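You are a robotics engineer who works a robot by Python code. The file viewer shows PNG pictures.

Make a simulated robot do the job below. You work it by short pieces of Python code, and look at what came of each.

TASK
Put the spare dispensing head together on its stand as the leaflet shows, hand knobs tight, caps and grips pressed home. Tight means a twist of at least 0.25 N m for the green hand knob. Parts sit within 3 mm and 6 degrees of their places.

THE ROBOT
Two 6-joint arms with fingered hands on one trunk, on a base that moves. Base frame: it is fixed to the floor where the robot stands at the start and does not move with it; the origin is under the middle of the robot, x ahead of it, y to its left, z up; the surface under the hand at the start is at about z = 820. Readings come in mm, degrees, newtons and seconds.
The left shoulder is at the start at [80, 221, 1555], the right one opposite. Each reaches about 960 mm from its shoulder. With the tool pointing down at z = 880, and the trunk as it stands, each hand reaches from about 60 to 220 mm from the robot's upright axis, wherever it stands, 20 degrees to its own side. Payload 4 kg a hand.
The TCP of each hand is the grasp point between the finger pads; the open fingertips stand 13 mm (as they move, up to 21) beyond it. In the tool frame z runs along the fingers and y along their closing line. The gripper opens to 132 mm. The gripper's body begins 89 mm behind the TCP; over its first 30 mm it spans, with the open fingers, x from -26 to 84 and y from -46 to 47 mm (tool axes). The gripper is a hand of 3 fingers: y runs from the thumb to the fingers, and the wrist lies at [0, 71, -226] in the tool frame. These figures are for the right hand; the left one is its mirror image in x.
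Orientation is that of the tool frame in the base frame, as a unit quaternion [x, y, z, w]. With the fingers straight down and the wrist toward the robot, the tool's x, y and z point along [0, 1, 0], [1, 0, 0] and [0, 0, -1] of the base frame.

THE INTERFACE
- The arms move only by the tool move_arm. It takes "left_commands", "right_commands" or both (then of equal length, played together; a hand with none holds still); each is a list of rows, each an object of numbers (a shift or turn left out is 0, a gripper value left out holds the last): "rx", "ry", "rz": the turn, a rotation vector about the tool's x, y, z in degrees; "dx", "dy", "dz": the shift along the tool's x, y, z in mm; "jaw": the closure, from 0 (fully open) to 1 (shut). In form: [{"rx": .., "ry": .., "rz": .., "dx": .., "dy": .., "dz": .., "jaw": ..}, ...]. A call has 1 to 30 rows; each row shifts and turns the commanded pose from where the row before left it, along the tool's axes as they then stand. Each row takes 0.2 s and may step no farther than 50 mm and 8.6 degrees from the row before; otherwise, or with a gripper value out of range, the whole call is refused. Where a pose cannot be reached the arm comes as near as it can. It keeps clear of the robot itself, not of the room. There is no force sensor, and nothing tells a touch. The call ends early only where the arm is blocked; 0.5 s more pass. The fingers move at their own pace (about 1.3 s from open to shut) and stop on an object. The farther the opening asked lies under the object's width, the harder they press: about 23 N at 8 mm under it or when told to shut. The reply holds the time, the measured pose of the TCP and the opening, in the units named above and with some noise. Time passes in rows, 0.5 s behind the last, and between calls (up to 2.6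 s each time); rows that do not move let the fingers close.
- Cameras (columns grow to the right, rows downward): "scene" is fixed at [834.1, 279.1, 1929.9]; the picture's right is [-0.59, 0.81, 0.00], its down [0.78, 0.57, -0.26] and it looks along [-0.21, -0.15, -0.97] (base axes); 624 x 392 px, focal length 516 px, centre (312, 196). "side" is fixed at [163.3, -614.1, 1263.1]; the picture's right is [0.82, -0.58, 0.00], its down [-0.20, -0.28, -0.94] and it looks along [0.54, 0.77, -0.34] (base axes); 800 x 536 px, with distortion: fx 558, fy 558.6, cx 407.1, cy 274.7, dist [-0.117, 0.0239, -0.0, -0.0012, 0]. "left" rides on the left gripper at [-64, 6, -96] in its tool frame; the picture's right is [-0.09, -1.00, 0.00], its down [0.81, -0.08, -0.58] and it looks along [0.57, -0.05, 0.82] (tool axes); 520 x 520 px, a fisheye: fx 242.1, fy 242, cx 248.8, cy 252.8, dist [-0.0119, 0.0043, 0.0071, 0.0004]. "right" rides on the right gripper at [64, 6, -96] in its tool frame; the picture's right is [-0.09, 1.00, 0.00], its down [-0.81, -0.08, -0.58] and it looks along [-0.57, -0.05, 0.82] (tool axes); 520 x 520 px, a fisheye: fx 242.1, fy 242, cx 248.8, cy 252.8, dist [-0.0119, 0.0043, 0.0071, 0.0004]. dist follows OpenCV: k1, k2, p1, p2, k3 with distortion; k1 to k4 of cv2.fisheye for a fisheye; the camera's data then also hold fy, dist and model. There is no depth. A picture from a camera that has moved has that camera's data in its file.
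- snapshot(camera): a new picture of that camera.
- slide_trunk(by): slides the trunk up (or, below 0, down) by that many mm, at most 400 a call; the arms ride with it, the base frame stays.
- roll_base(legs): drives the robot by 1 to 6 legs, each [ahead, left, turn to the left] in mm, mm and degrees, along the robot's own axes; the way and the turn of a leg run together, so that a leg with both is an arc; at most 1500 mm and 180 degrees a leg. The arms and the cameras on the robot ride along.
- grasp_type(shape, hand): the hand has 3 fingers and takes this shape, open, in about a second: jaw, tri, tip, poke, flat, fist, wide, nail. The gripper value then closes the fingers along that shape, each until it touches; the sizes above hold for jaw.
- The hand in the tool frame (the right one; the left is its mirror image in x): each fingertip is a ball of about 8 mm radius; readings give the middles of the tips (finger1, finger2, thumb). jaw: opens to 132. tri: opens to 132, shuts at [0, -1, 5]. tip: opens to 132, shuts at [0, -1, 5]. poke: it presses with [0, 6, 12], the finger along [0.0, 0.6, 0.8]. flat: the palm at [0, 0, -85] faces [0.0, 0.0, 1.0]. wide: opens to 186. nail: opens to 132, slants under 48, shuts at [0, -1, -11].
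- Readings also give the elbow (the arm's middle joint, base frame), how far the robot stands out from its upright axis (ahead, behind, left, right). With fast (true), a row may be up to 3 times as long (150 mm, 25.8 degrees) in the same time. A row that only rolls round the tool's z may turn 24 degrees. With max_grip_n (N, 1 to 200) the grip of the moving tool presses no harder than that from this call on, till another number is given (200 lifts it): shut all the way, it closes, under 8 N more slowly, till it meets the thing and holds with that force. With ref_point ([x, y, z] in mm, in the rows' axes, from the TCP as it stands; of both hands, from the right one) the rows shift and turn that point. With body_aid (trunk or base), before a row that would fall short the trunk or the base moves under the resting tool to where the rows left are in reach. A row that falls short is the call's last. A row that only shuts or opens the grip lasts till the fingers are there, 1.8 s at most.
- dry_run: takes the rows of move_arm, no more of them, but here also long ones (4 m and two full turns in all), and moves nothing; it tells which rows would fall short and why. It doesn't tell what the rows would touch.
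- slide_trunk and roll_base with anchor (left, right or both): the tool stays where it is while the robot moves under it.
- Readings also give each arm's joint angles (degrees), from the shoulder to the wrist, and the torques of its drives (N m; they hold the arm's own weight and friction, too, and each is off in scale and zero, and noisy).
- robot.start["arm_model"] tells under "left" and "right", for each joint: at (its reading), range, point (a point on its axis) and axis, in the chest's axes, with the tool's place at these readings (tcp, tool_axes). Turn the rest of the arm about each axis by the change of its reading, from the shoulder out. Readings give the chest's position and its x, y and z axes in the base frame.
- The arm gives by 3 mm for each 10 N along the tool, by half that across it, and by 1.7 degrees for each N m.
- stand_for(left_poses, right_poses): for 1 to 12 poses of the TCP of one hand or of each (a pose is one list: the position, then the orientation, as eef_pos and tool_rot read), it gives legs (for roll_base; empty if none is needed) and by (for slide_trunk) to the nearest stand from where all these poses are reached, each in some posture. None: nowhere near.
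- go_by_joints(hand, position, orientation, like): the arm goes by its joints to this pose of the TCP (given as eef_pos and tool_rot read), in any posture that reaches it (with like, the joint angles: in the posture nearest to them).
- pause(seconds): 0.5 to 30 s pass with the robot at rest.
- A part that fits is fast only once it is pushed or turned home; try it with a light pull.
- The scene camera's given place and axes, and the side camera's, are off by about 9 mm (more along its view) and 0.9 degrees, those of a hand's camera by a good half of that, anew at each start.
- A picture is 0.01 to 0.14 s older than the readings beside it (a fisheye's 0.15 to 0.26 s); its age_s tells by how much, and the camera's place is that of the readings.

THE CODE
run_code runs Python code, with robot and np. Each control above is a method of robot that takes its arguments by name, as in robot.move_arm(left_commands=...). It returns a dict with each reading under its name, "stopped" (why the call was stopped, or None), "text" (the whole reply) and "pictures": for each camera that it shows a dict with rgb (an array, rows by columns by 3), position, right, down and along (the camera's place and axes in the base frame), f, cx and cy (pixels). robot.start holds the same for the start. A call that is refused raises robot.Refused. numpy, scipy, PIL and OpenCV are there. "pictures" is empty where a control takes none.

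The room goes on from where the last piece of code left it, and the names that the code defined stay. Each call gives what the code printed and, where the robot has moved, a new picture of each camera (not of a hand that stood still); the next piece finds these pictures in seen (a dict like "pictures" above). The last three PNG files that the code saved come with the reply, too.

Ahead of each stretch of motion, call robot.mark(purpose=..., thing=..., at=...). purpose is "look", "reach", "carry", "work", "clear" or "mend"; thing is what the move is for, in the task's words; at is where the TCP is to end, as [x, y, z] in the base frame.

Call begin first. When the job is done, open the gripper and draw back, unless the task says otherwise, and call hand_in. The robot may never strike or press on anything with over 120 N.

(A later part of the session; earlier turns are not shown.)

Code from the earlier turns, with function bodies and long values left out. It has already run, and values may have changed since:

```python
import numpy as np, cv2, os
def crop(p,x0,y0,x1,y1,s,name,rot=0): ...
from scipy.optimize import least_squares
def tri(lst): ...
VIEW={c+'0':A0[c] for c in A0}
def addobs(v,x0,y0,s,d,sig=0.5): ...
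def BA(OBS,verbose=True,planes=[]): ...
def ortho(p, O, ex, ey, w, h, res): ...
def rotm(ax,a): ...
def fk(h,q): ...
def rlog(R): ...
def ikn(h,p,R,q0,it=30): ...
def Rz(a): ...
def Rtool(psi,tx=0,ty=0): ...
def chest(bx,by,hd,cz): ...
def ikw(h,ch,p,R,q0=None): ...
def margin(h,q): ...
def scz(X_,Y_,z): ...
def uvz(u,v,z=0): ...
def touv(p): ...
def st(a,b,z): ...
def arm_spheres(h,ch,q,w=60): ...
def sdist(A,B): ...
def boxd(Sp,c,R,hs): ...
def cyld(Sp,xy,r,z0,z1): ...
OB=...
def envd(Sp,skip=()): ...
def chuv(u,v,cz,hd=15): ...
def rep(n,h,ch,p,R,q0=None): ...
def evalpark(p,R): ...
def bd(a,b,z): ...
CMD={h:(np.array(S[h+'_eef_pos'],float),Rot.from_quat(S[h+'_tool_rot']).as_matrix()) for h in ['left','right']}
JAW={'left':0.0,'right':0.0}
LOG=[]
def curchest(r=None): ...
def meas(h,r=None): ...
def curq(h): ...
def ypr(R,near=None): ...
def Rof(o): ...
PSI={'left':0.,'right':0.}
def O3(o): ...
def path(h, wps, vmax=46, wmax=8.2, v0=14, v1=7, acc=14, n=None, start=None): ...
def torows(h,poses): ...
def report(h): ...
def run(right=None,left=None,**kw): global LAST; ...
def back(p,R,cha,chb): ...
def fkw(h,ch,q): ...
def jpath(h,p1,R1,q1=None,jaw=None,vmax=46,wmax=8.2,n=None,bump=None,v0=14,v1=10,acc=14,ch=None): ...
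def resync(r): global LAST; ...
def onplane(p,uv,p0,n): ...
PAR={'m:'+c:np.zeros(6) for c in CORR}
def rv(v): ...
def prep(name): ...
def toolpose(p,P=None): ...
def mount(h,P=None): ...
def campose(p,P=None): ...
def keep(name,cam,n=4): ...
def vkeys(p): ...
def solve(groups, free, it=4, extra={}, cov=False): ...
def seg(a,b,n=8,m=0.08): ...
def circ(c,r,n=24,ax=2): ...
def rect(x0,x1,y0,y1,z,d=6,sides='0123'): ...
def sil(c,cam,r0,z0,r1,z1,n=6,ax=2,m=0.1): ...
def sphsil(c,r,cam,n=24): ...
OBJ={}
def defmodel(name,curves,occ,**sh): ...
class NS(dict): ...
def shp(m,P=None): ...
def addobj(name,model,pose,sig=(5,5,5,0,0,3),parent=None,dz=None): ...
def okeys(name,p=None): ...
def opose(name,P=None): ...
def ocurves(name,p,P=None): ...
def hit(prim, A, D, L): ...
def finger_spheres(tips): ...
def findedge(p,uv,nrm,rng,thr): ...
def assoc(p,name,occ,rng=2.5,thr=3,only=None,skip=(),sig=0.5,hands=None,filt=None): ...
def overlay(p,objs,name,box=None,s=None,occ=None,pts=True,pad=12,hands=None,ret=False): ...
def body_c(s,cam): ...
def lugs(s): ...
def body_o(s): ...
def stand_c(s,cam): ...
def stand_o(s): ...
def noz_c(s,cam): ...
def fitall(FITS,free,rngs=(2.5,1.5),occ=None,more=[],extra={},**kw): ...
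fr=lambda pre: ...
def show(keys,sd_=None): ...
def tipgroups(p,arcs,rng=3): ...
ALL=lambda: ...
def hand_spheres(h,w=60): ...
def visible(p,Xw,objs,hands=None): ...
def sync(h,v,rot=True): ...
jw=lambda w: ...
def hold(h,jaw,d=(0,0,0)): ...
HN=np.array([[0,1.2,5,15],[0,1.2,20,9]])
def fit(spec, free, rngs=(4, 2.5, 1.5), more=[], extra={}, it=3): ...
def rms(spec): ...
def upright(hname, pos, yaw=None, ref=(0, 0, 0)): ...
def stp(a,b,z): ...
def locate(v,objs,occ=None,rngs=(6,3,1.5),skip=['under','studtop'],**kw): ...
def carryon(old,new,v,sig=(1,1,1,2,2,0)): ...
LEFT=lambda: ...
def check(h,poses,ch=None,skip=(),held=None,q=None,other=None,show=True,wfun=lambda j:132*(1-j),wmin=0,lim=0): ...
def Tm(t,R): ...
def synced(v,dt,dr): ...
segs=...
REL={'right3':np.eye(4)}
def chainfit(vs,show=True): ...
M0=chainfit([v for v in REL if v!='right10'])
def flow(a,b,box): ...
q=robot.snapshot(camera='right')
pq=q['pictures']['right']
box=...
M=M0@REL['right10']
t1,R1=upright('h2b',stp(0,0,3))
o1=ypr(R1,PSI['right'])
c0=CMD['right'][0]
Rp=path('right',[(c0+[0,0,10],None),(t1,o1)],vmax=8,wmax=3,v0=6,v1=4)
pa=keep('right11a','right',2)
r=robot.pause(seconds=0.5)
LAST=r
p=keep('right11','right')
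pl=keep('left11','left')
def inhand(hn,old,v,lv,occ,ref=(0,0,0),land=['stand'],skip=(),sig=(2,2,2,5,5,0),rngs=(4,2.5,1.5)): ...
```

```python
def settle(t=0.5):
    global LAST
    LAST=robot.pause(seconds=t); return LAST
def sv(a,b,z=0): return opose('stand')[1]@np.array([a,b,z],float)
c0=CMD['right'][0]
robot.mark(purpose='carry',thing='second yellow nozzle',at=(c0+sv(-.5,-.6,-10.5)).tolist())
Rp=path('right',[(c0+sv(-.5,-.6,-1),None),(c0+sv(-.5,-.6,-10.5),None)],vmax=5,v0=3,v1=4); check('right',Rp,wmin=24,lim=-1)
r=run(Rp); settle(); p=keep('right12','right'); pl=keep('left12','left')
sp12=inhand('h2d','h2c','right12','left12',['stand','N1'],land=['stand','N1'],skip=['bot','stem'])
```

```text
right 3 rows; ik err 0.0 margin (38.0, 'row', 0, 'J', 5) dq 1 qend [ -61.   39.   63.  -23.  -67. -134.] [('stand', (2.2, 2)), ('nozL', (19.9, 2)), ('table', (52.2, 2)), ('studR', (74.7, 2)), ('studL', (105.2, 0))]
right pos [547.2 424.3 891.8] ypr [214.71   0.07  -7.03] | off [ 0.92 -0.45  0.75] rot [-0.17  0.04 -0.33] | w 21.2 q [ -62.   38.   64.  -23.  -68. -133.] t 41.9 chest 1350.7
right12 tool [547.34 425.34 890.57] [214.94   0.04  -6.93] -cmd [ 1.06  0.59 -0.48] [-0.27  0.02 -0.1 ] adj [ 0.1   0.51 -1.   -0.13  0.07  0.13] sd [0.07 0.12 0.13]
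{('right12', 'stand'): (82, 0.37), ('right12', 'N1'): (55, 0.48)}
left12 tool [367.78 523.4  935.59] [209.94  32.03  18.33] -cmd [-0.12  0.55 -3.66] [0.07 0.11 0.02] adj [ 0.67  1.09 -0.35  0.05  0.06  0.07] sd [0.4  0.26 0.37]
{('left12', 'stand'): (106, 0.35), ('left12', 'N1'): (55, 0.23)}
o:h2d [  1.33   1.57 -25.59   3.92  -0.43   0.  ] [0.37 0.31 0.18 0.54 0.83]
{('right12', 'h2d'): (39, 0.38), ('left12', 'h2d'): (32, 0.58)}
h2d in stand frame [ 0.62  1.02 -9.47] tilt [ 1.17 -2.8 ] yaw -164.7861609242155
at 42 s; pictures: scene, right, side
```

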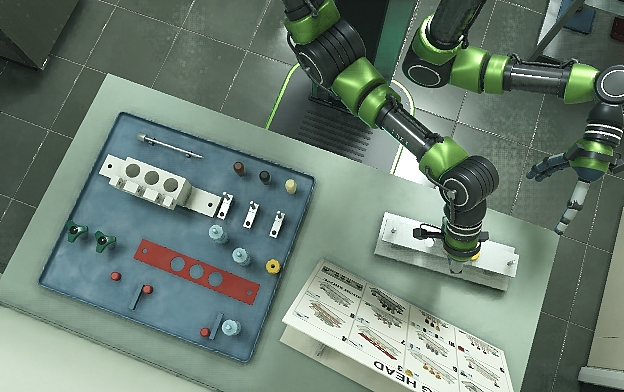

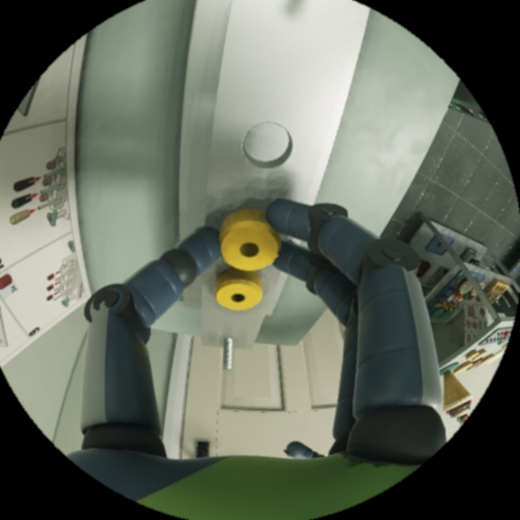

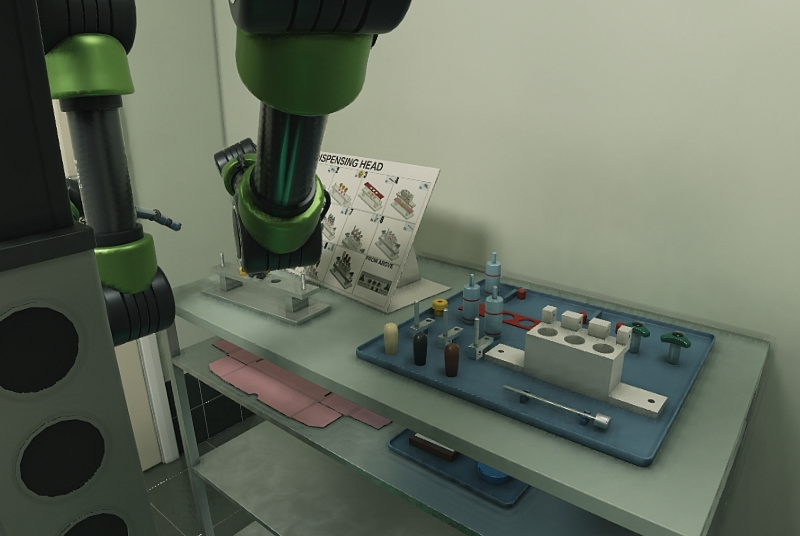

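```python
c0=CMD['right'][0]
robot.mark(purpose='clear',thing='second yellow nozzle',at=c0.tolist())
run(hold('right',jw(42)))
OB['nozM']=('c',stp(0,0,0)[:2],15,874,887)
n=opose('nA')[0]; g=n+[0,0,27.6]-Rtool(197)@np.array([0,1.0,0])
robot.mark(purpose='reach',thing='third yellow nozzle',at=g.tolist())
Rp=path('right',[(c0+[2,-3,32],(214,0,-4)),([660,255,945],205),(g+[-22,14,62],198,jw(46)),(g+[0,0,30],197,jw(46))]); check('right',Rp,other=LEFT())
r=run(Rp); settle(); p=keep('right13','right')
sp13=locate('right13',['nA','gasket'],rngs=(5,3,1.5)); t,R=toolpose(p); print('nozzle in tool',R.T@(opose('nA')[0]-t))
overlay(p,['nA'],'a.png',box=[170,140,340,310])
```

```text
right pos [547.4 424.2 891.7] ypr [214.71   0.07  -7.03] | off [ 1.12 -0.55  0.65] rot [-0.17  0.04 -0.33] | w 41.2 q [ -62.   38.   64.  -23.  -68. -133.] t 43.7 chest 1350.7
right 12 rows; ik err 0.0 margin (18.5, 'row', 9, 'J', 5) dq 8 qend [ -30.   22.   89.  -18.  -76. -153.] [('leaflet', (11.6, 7)), ('nozM', (16.0, 0)), ('nA', (19.0, 11)), ('stand', (23.0, 0)), ('studR', (24.7, 3))]
right pos [790.  148.  883.1] ypr [197.09   0.07   0.09] | off [-0.17 -0.86  0.58] rot [-0.07 -0.09  0.09] | w 45.3 q [ -30.   21.   91.  -18.  -76. -153.] t 46.6 chest 1349.7
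right13 tool [789.96 149.1  882.08] [197.09   0.2    0.33] -cmd [-0.21  0.24 -0.44] [-0.25 -0.29  0.09] adj [-0.69  0.23 -1.26 -0.08 -0.13  0.01] sd [0.1  0.15 0.24]
{('right13', 'nA'): (59, 0.52), ('right13', 'gasket'): (59, 0.77)}
nozzle in tool [-0.04  1.08 57.16]
a.png right13 box [170, 140, 340, 310] s 6
at 47 s; pictures: scene, right, side, a.png
```

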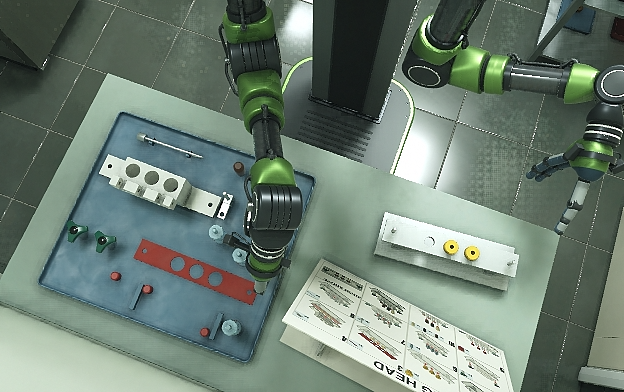

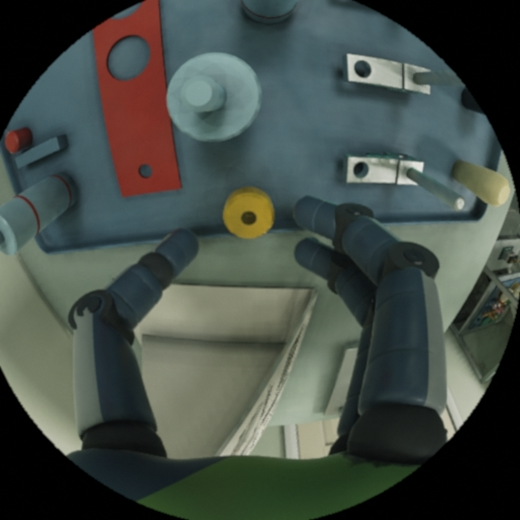

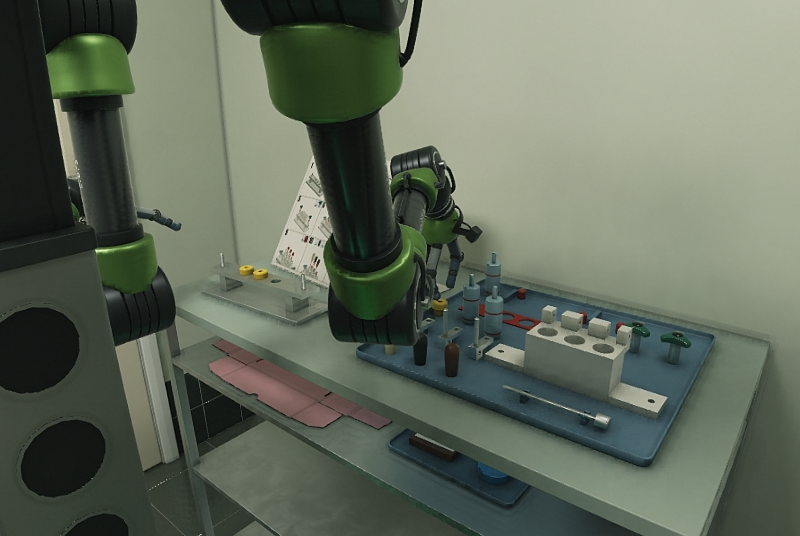

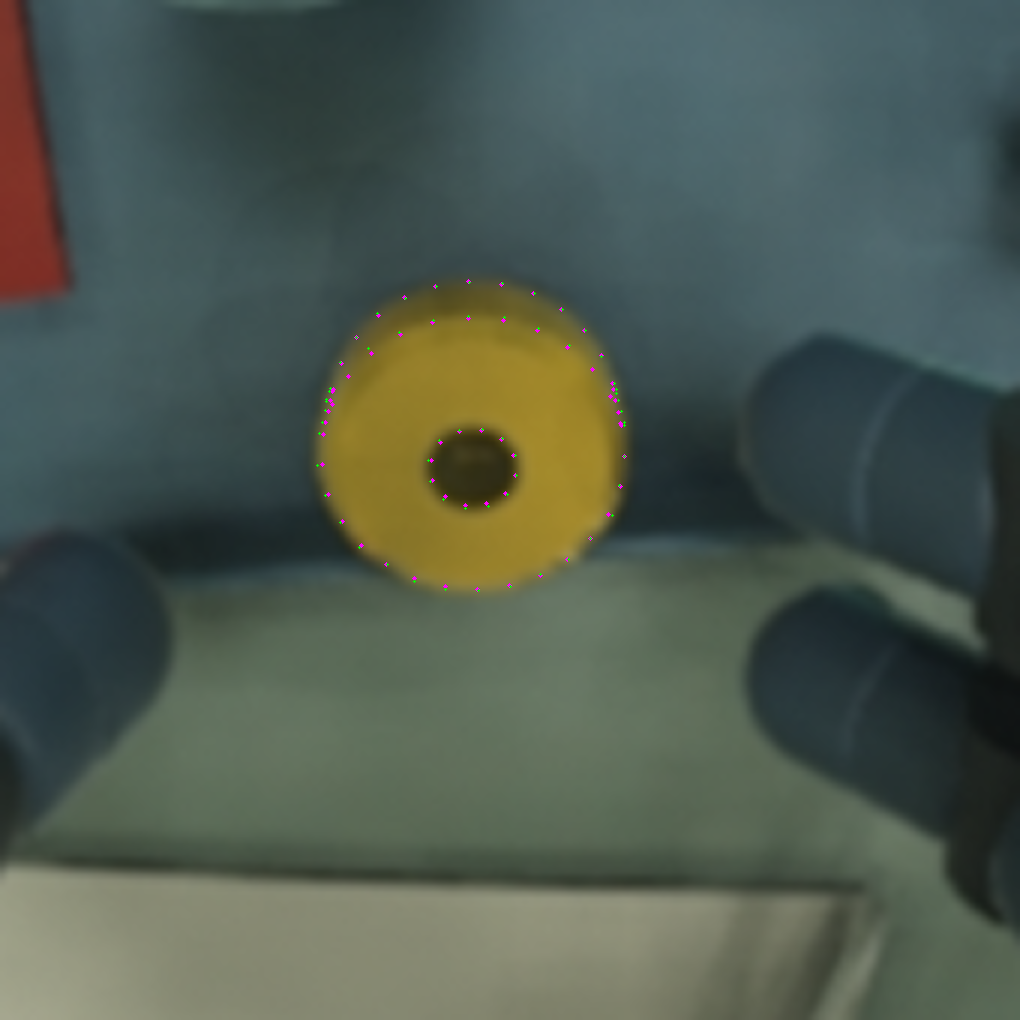

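```python
Rp=path('right',[(g,197)],vmax=16,v0=10,v1=5); check('right',Rp,skip=['nA']); Rp+=[Rp[-1],(Rp[-1][0],Rp[-1][1],jw(14),Rp[-1][3])]
r=run(Rp,max_grip_n=10); print(r['right_fingertips']); assert 19<r['right_width']<30
OB.pop('nA'); c0=CMD['right'][0]
tgt=stp(0,-43.9,26+6)
robot.mark(purpose='carry',thing='third yellow nozzle',at=tgt.tolist())
Rp=path('right',[(c0+[-3,0,50],197),([715,175,950],200),([610,300,955],204),(tgt+[4,-8,20],205),(tgt,205)],v1=4); check('right',Rp,held=HN,other=LEFT(),wmin=24)
r=run(Rp); settle(); print(r['right_fingertips'])
p=keep('right14','right'); pl=keep('left14','left')
addobj('N2','noz',[0,0,-15.7,0,0,0],(1.5,1.5,3,0,0,0),'stand')
locate('right14',['stand','N1'],['stand','N1','N2']); locate('left14',['stand','N1'],['stand','N1','N2'],hands=[pl,p])
addobj('tmp','noz',PAR['o:h2'],(1,1,1,1,1,0),'right14')
sp2=[('right14','N2',dict(occ=['N2','tmp','stand'])),('left14','N2',dict(occ=['N1','N2','tmp','stand'],hands=[pl,p]))]; G,sd_=fit(sp2,['o:N2']); show(['o:N2'],sd_)
sp14=inhand('h3','h2','right14','left14',['stand','N1','N2'],land=['stand','N1','N2'])
overlay(p,['stand','h3','N2'],'a.png',box=[195,170,310,320])
overlay(pl,['stand','h3','N1','N2'],'b.png',box=[235,235,310,320],hands=[pl,p],s=12)
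```

```text
right 3 rows; ik err 0.0 margin (19.5, 'row', 0, 'J', 5) dq 2 qend [ -30.   21.   86.  -19.  -72. -152.] [('levL', (13.7, 2)), ('table', (15.2, 2)), ('p2', (19.5, 2)), ('lpL', (36.4, 2)), ('leaflet', (42.0, 2))]
right pos [789.3 148.1 852.2] ypr [197.09   0.14   0.18] | off [-0.87 -0.76 -0.32] rot [-0.14 -0.18  0.09] | w 24.0 q [ -30.   20.   88.  -19.  -72. -152.] t 49.3 chest 1349.7
[[12.3, 18.1, 4.6], [-12.3, 20.1, 5.0], [0.3, -19.4, 3.7]]
right 12 rows; ik err 0.0 margin (17.9, 'row', 2, 'J', 5) dq 7 qend [ -62.   38.   68.  -31.  -80. -129.] [('stand', (3.4, 11)), ('nozM', (17.4, 11)), ('table', (20.5, 0)), ('studR', (21.7, 7)), ('levL', (33.8, 0))]
right pos [560.1 382.3 906.6] ypr [204.75  -0.13   0.22] | off [ 0.11 -1.06  0.16] rot [-0.25  0.03 -0.25] | w 22.7 q [ -62.   37.   69.  -31.  -81. -129.] t 52.2 chest 1350.3
[[12.3, 18.1, 4.6], [-12.4, 19.1, 5.5], [0.0, -18.7, 4.0]]
right14 tool [560.5  383.17 905.73] [204.93  -0.27   0.29] -cmd [ 0.51 -0.18 -0.71] [-0.38  0.12 -0.07] adj [-0.6   1.21 -0.85 -0.16  0.15  0.09] sd [0.09 0.12 0.12]
{('right14', 'stand'): (88, 0.4), ('right14', 'N1'): (59, 0.4)}
left14 tool [367.84 523.55 935.57] [209.91  32.04  18.37] -cmd [-0.05  0.69 -3.68] [ 0.05  0.08 -0.02] adj [ 0.74  1.23 -0.36  0.02  0.04  0.03] sd [0.4  0.26 0.37]
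{('left14', 'stand'): (111, 0.4), ('left14', 'N1'): (55, 0.22)}
o:N2 [  0.57   0.06 -15.73   0.     0.     0.  ] [0.08 0.13 0.12]
right14 tool [560.48 383.19 905.71] [204.93  -0.27   0.31] -cmd [ 0.5  -0.16 -0.74] [-0.39  0.11 -0.07] adj [-0.62  1.23 -0.87 -0.17  0.14  0.09] sd [0.08 0.11 0.11]
{('right14', 'stand'): (88, 0.38), ('right14', 'N1'): (59, 0.4), ('right14', 'N2'): (47, 0.42)}
left14 tool [367.88 523.53 935.61] [209.92  32.03  18.35] -cmd [-0.02  0.68 -3.64] [ 0.05  0.1  -0.01] adj [ 0.77  1.22 -0.32  0.03  0.05  0.03] sd [0.37 0.26 0.36]
{('left14', 'stand'): (106, 0.36), ('left14', 'N1'): (55, 0.22), ('left14', 'N2'): (53, 0.36)}
o:h3 [  0.58   0.14 -27.13  -1.69   1.55   0.  ] [0.28 0.2  0.16 0.39 0.66]
{('right14', 'h3'): (43, 0.51), ('left14', 'h3'): (48, 0.43)}
h3 in stand frame [ -0.27 -44.56   4.14] tilt [-1.15 -1.49] yaw -174.84667572884797
a.png right14 box [195, 170, 310, 320] s 7
b.png left14 box [235, 235, 310, 320] s 12
at 53 s; pictures: scene, right, side, a.png, b.png
```

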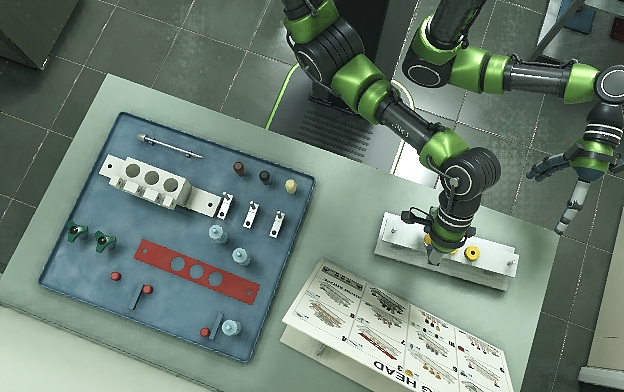

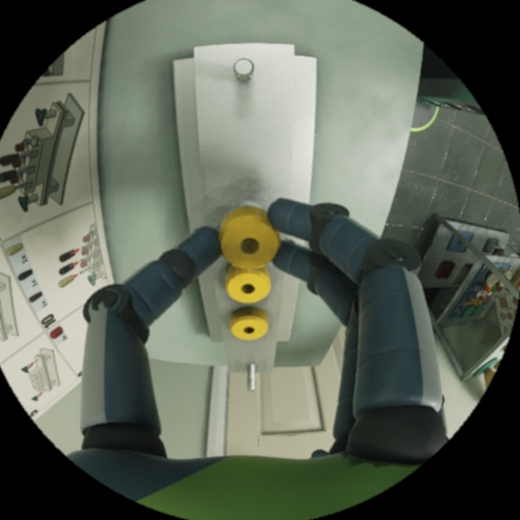

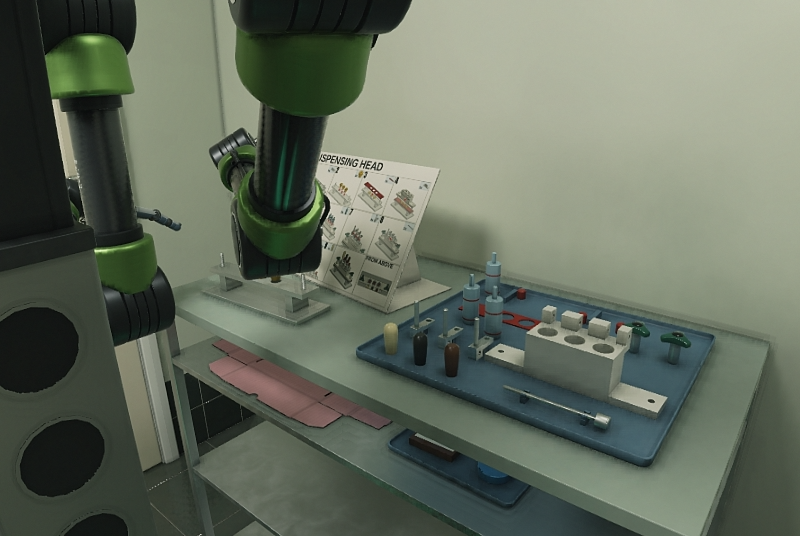

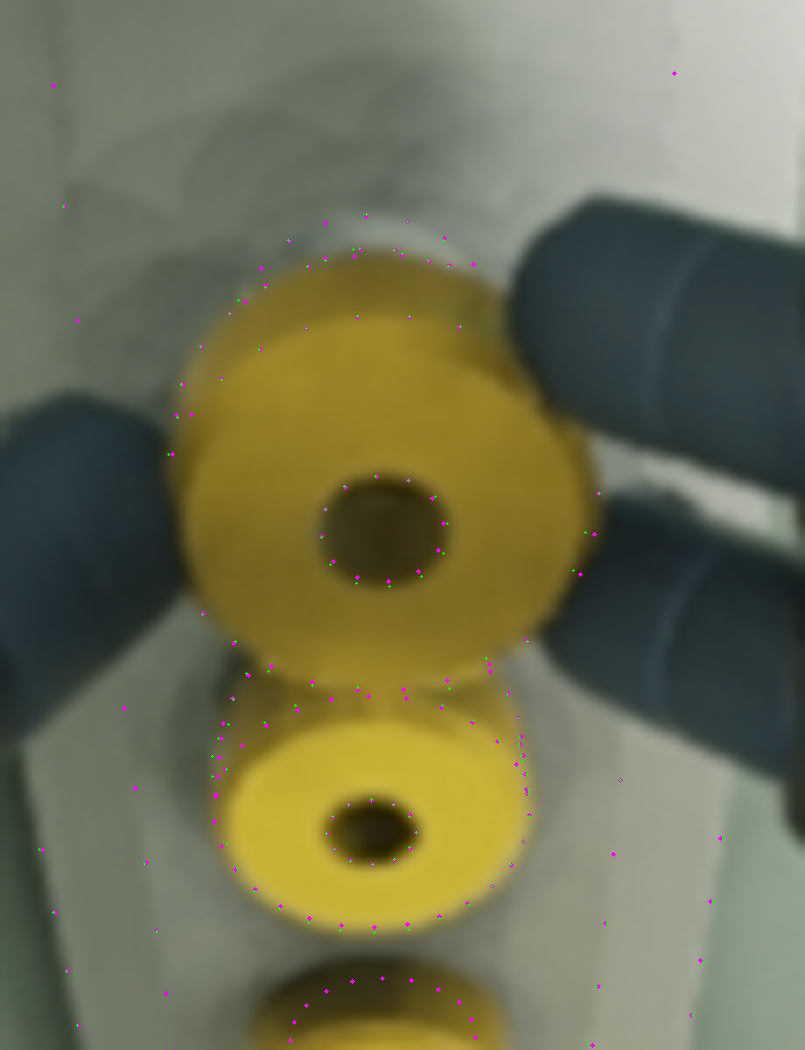

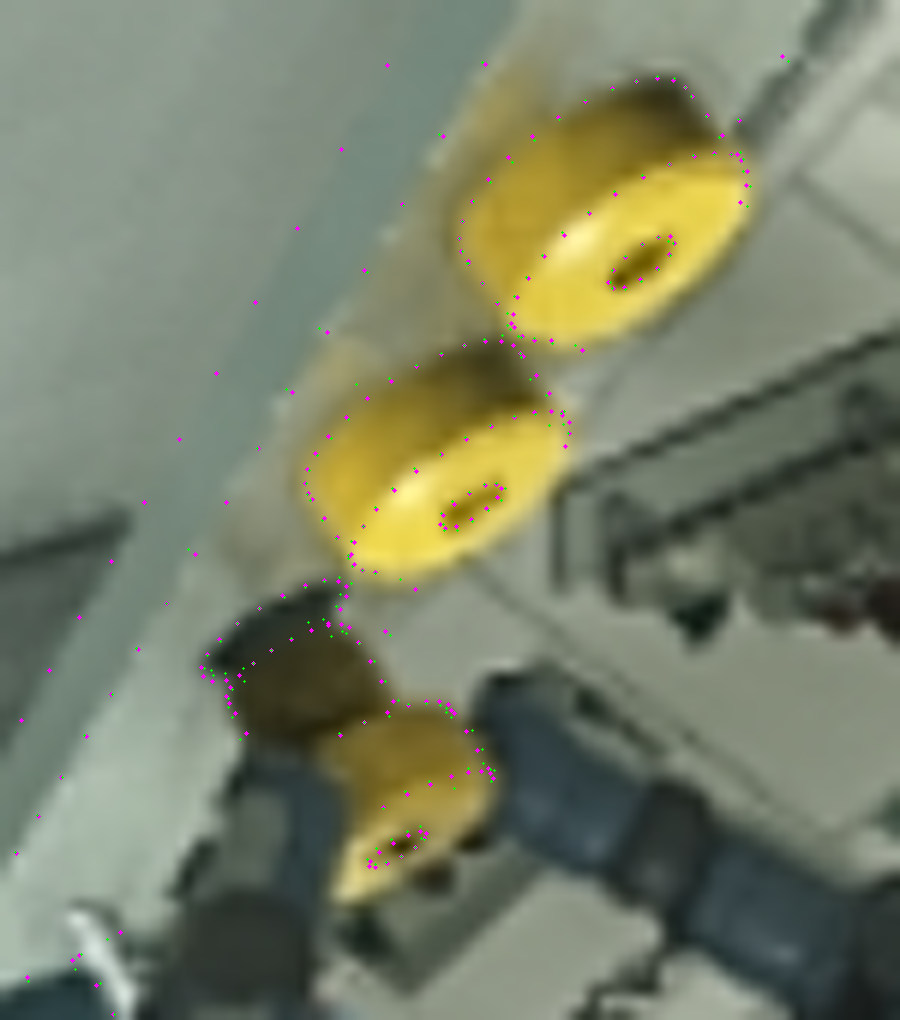

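```python
def tocmd(v,t,R,k=1.0):
    # command that brings the tool, seen in view v, to t,R
    p=VIEW[v]; ta,Ra=toolpose(p); tc,Rc=p['cmd']; return t-k*(ta-tc),ypr(R@Ra.T@Rc,PSI[p['cam']])
t1,o1=tocmd('right14',*upright('h3',stp(0,-43.8,2))); t2=t1-[0,0,12.3]; print(t1-CMD['right'][0],o1,t2)
Rp=path('right',[(t1,o1)],vmax=3,wmax=1,v0=3,v1=3); Rp+=path('right',[(t2,o1)],vmax=5,v0=4,v1=4,start=Rp[-1]); check('right',Rp,wmin=24)
r=run(Rp); p=keep('right15','right')
carryon('h3','h3b','right15'); locate('right15',['stand','N1','N2'],['stand','h3b','N1','N2'])
fit([('right15','h3b',{})],['o:h3b'],(2,1.5)); print(PAR['o:h3b'],opose('h3b')[0]-stp(0,-43.8,0))
```

```text
[ 0.27  1.66 -2.17] [205.    -1.28   1.38] [560.25 385.01 891.97]
right 5 rows; ik err 0.0 margin (34.6, 'row', 1, 'J', 4) dq 2 qend [ -62.   39.   64.  -31.  -79. -129.] [('stand', (4.2, 4)), ('nozM', (15.0, 4)), ('table', (54.2, 4)), ('studR', (54.9, 0)), ('nozL', (55.8, 4))]
right pos [560.2 385.5 892.9] ypr [204.75  -1.17   1.15] | off [-0.05  0.49  0.93] rot [ 0.25 -0.01 -0.25] | w 22.7 q [ -62.   38.   65.  -31.  -80. -128.] t 54.3 chest 1350.3
right15 tool [561.05 384.87 892.58] [204.87  -1.3    1.25] -cmd [ 0.8  -0.14  0.61] [ 0.11  0.07 -0.13] adj [ 0.01  0.12 -0.06 -0.19  0.06  0.07] sd [0.07 0.1  0.09]
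{('right15', 'stand'): (86, 0.45), ('right15', 'N1'): (54, 0.45), ('right15', 'N2'): (59, 0.53)}
[  0.59  -0.08 -26.74  -2.56   1.52   0.  ] [ 0.22  0.46 -8.58]
at 54 s; pictures: scene, right, side
```

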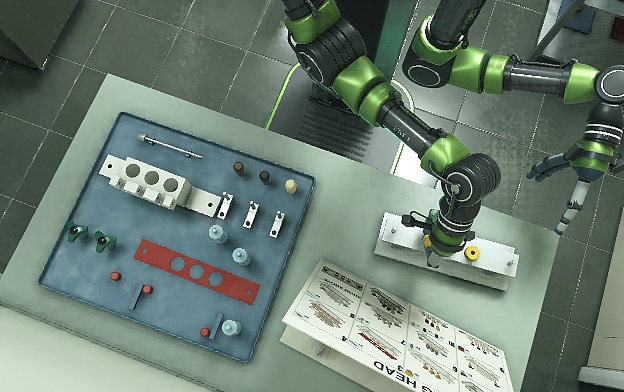

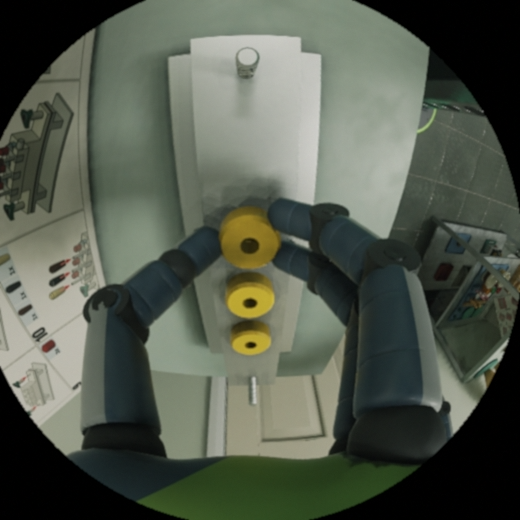

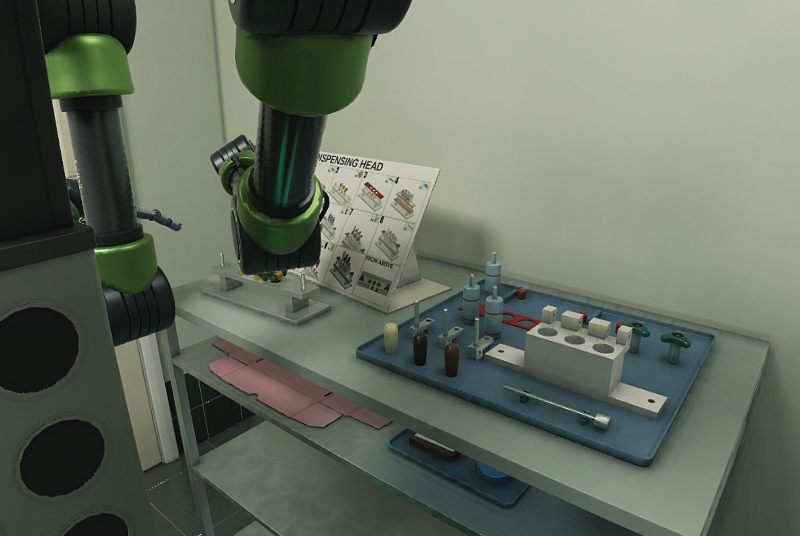

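```python
c0=CMD['right'][0]
robot.mark(purpose='clear',thing='third yellow nozzle',at=c0.tolist())
run(hold('right',jw(42)))
OB['nozR']=('c',stp(0,-44,0)[:2],15,874,887)
def gk(a,b,z): t,R=opose('gasket'); return t+R@np.array([a,b,z])
g=gk(0,-15,125)
robot.mark(purpose='reach',thing='red gasket',at=gk(0,-15,5).tolist())
Rp=path('right',[(c0+[1,-3,35],204),([640,240,955],202),([790,80,968],197),(g,194.8,jw(60))]); check('right',Rp,other=LEFT())
r=run(Rp)
r=robot.grasp_type(shape='nail',hand='right'); LAST=r; JAW['right']=0.0; print(r['text'])
p=keep('right16','right'); pl=keep('left16','left'); keep('side16','side')
sp16=locate('right16',['gasket','body'],rngs=(4,2.5,1.5))
addobj('N3','noz',[0,-43.8,-15.7,0,0,0],(1.5,1.5,3,0,0,0),'stand')
locate('left16',['stand','N1','N2'],['stand','N1','N2','N3']); keep('scene16','scene')
sp2=[(v,o,dict(occ=['N1','N2','N3','stand'])) for v in['left16','scene16'] for o in['N3']]; G,sd_=fit(sp2,['o:N3']); show(['o:N3'],sd_)
overlay(pl,['stand','N3','N1','N2'],'b.png',box=[235,235,310,320],s=10)
```

```text
right pos [560.1 385.9 893.1] ypr [204.91  -1.13   0.99] | off [-0.15  0.89  1.13] rot [ 0.41  0.03 -0.09] | w 40.8 q [ -62.   38.   65.  -31.  -80. -128.] t 55.4 chest 1350.3
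right 15 rows; ik err 0.0 margin (0.9, 'row', 14, 'J', 5) dq 9 qend [ -10.   26.   95.   -6.  -81. -171.] [('nozR', (16.5, 0)), ('stand', (25.2, 0)), ('p1', (26.1, 12)), ('nozM', (27.6, 0)), ('studR', (31.8, 2))]
Traceback (most recent call last):
  File "code42", line 9, in <module>
    Rp=path('right',[(c0+[1,-3,35],204),([640,240,955],202),([790,80,968],197),(g,194.8,jw(60))]); check('right',Rp,other=LEFT())
                                                                                                   ~~~~~^^^^^^^^^^^^^^^^^^^^^^^^^
  File "code31", line 16, in check
    assert ee<1 and mm[0]>1.5 and bs[0][1][0]>lim and len(poses)<=30, 'path not clear'
           ^^^^^^^^^^^^^^^^^^^^^^^^^^^^^^^^^^^^^^^^^^^^^^^^^^^^^^^^^
AssertionError: path not clear
at 55 s; pictures: scene, right, side
```

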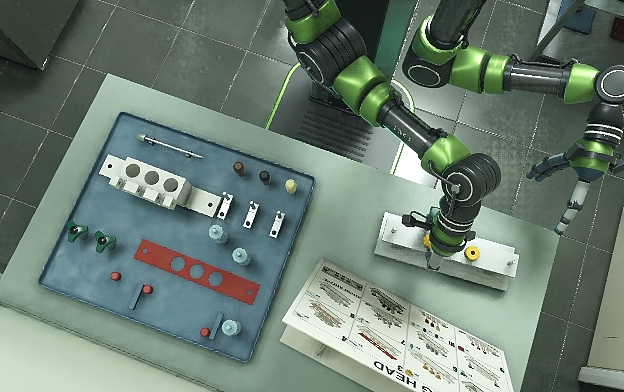

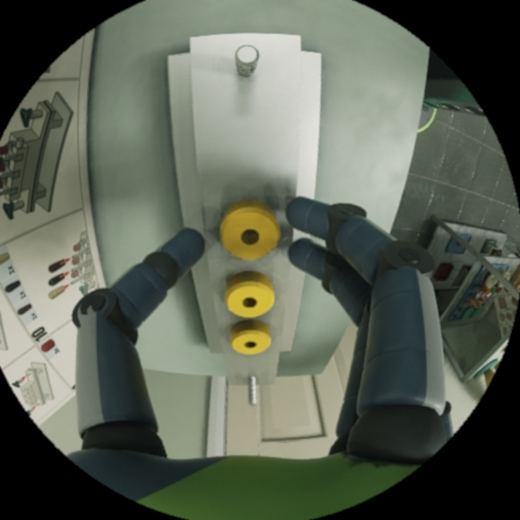

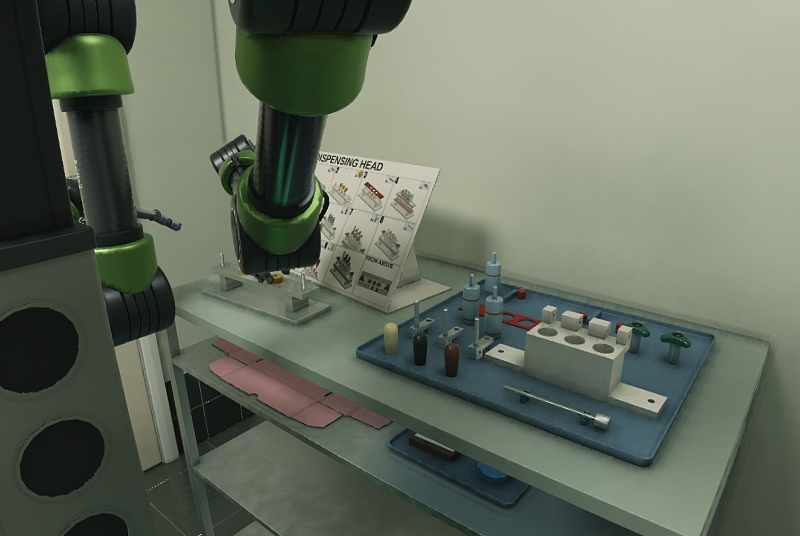

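```python
p=keep('right15b','right'); pl=keep('left15b','left')
addobj('N3','noz',[0,-43.8,-15.7,0,0,0],(1.5,1.5,3,0,0,0),'stand'); NZ=['stand','N1','N2','N3']
sp15=locate('right15b',['stand','N1','N2'],NZ)+locate('left15b',['stand','N1','N2'],NZ,hands=[pl,p])
sp2=[('right15b','N3',dict(occ=NZ)),('left15b','N3',dict(occ=NZ,hands=[pl,p]))]; G,sd_=fit(sp2,['o:N3']); show(['o:N1','o:N2','o:N3'],sd_)
for b in [5,0,-10,-22]:
    for z in [3,60,125]: rep('b%d z%d'%(b,z),'right',curchest(),gk(0,b,z),Rtool(194.76),curq('right'))
```

```text
right15b tool [560.66 385.53 892.36] [204.86  -1.23   1.19] -cmd [0.41 0.52 0.39] [ 0.19  0.04 -0.14] adj [-0.18  0.41 -0.53 -0.22  0.01 -0.02] sd [0.06 0.09 0.09]
{('right15b', 'stand'): (90, 0.43), ('right15b', 'N1'): (53, 0.44), ('right15b', 'N2'): (59, 0.52)}
left15b tool [367.64 523.47 935.61] [209.96  32.04  18.35] -cmd [-0.26  0.62 -3.64] [0.06 0.09 0.04] adj [ 0.53  1.16 -0.37  0.04  0.04  0.08] sd [0.38 0.28 0.36]
{('left15b', 'stand'): (83, 0.32), ('left15b', 'N1'): (55, 0.22), ('left15b', 'N2'): (52, 0.4)}
o:N1 [  0.72  43.5  -15.61   0.     0.     0.  ] 
o:N2 [  0.57   0.06 -15.73   0.     0.     0.  ] 
o:N3 [ -0.28 -44.15 -15.65   0.     0.     0.  ] [0.06 0.09 0.15]
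b5 z3 [ -12.   22.   80.   -9.  -63. -166.] err 0.0 margin 6
b5 z60 [ -12.   23.   88.   -8.  -72. -168.] err 0.0 margin 4
b5 z125 [ -12.   27.   94.   -8.  -81. -169.] err 0.0 margin 3
b0 z3 [ -11.   22.   81.   -8.  -63. -167.] err 0.0 margin 5
b0 z60 [ -11.   23.   88.   -8.  -72. -168.] err 0.0 margin 4
b0 z125 [ -11.   27.   94.   -8.  -81. -170.] err 0.0 margin 2
b-10 z3 [ -10.   21.   81.   -8.  -63. -168.] err 0.0 margin 4
b-10 z60 [ -10.   23.   88.   -7.  -72. -169.] err 0.0 margin 3
b-10 z125 [ -10.   26.   94.   -7.  -81. -171.] err 0.0 margin 1
b-22 z3 [  -9.   21.   82.   -7.  -63. -170.] err 0.0 margin 2
b-22 z60 [  -9.   23.   89.   -6.  -72. -171.] err 0.0 margin 1
b-22 z125 [  -9.   26.   95.   -6.  -82. -172.] err 0.0 margin 0
at 55 s; pictures: none, as the robot has not moved
```

```python
c0=CMD['right'][0]; g=gk(0,-6,125)
Rp=path('right',[(c0+[1,-3,35],204),([640,240,955],201),([790,85,968],193),(g,190,jw(60))]); check('right',Rp,other=LEFT())
r=run(Rp)
r=robot.grasp_type(shape='nail',hand='right'); LAST=r; JAW['right']=0.0; print(r['text'])
p=keep('right16','right'); keep('side16','side')
sp16=locate('right16',['gasket','body'],rngs=(4,2.5,1.5))
```

```text
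right 15 rows; ik err 0.0 margin (6.4, 'row', 14, 'J', 5) dq 9 qend [ -11.   27.   94.  -11.  -82. -166.] [('nozR', (16.2, 0)), ('stand', (24.9, 0)), ('p1', (27.2, 12)), ('nozM', (27.4, 0)), ('studR', (32.0, 2))]
right pos [895.   12.5 950.9] ypr [190.14  -0.16  -0.01] | off [ 0.85 -1.25  0.98] rot [-0.01  0.16  0.14] | w 58.6 q [ -12.   26.   95.  -11.  -83. -166.] t 58.9 chest 1350.5
time: 59.8
left_eef_pos: [367.6, 522.0, 935.8]
left_tool_rot: [0.821, -0.475, 0.274, -0.159]
left_width: 132.2
left_shape: jaw
left_fingertips: [[-12.1, 74.4, 4.9], [12.6, 73.7, 4.8], [-0.2, -74.5, 3.8]]
left_joint angles: [88.1, -9.9, 0.0, 124.3, 72.9, -91.2, 133.2]
left_joint torques: [-1.33, 5.37, 1.14, 7.41, 0.49, 0.58, 0.01]
left_elbow: [255.1, 170.1, 973.8]
right_eef_pos: [895.0, 12.6, 951.1]
right_tool_rot: [0.767, -0.642, -0.001, 0.001]
right_width: 129.8
right_shape: nail
right_fingertips: [[11.9, 73.1, 4.9], [-11.9, 71.7, 5.7], [0.6, -74.4, 4.7]]
right_joint angles: [-11.5, 26.2, 0.0, 95.5, -10.7, -83.0, -165.7]
right_joint torques: [1.63, 16.13, -0.45, 9.08, -0.14, 0.53, 0.15]
right_elbow: [544.8, -141.1, 1029.4]
trunk travel left (down, up): [-602.0, 238.0]
robot x, y, heading: [232.7, -39.7, 15.3]
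stands out: [738.0, 290.0, 611.0, 304.0]
chest position: [235.0, -38.1, 1350.5]
chest axes: [[0.9646, 0.2637, -0.0018], [-0.2637, 0.9646, -0.0007], [0.0016, 0.0012, 1.0]]
right16 tool [894.03  13.02 950.86] [190.25  -0.06   0.01] -cmd [-0.11 -0.74  0.94] [-0.01  0.05  0.25] adj [-0.63  0.02 -0.63  0.02 -0.08  0.12] sd [0.18 0.16 0.14]
{('right16', 'gasket'): (144, 0.41), ('right16', 'body'): (78, 0.54)}
at 60 s; pictures: scene, right, side
```

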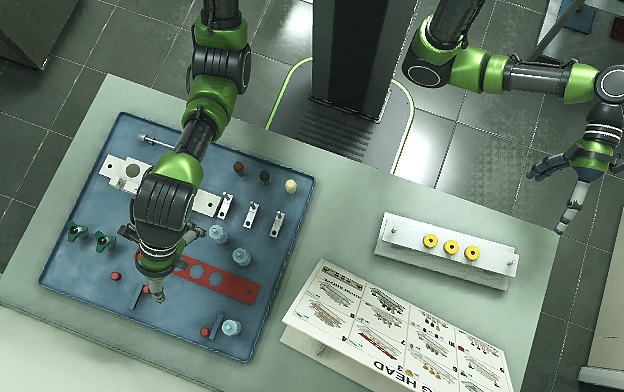

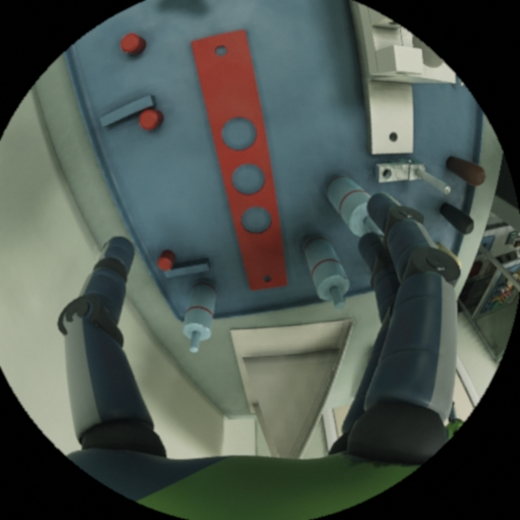

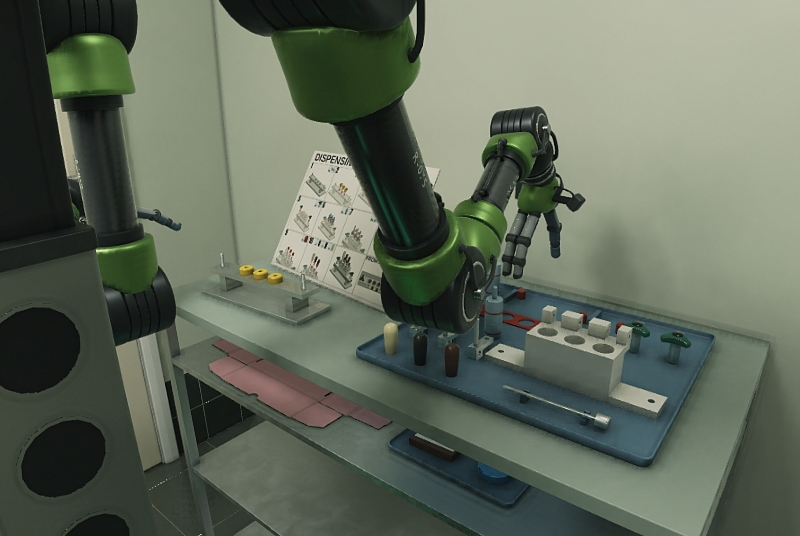

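```python
Rp=path('right',[(gk(0,-6,80),192)],n=6,vmax=12); Rp=[(a,b,jw(46),d) for a,b,c,d in Rp]
r=run(Rp); settle(); print(LAST['right_fingertips'],LAST['right_width'])
p=keep('right17','right'); keep('side17','side'); keep('scene17','scene'); pl=keep('left17','left')
sp17=locate('right17',['gasket','body'],rngs=(4,2.5,1.5))
crop(VIEW['side17'],480,215,590,325,9,'a.png'); crop(p,60,150,460,400,4,'b.png')
```

```text
right pos [895.4  11.1 905.5] ypr [191.77   0.07   0.09] | off [ 1.25 -2.65  0.58] rot [-0.07 -0.09 -0.23] | w 50.8 q [ -11.   24.   92.  -10.  -76. -166.] t 61.6 chest 1350.5
[[12.3, 29.8, -10.3], [-12.3, 29.5, -10.7], [0.8, -32.0, -12.0]] 45.1
right17 tool [894.17  13.02 905.22] [191.96   0.14   0.16] -cmd [ 0.02 -0.73  0.3 ] [-0.13 -0.17 -0.04] adj [-1.29  1.02 -0.81 -0.09 -0.18  0.13] sd [0.15 0.15 0.15]
{('right17', 'gasket'): (144, 0.52), ('right17', 'body'): (42, 0.29)}
at 62 s; pictures: scene, right, side, a.png, b.png
```

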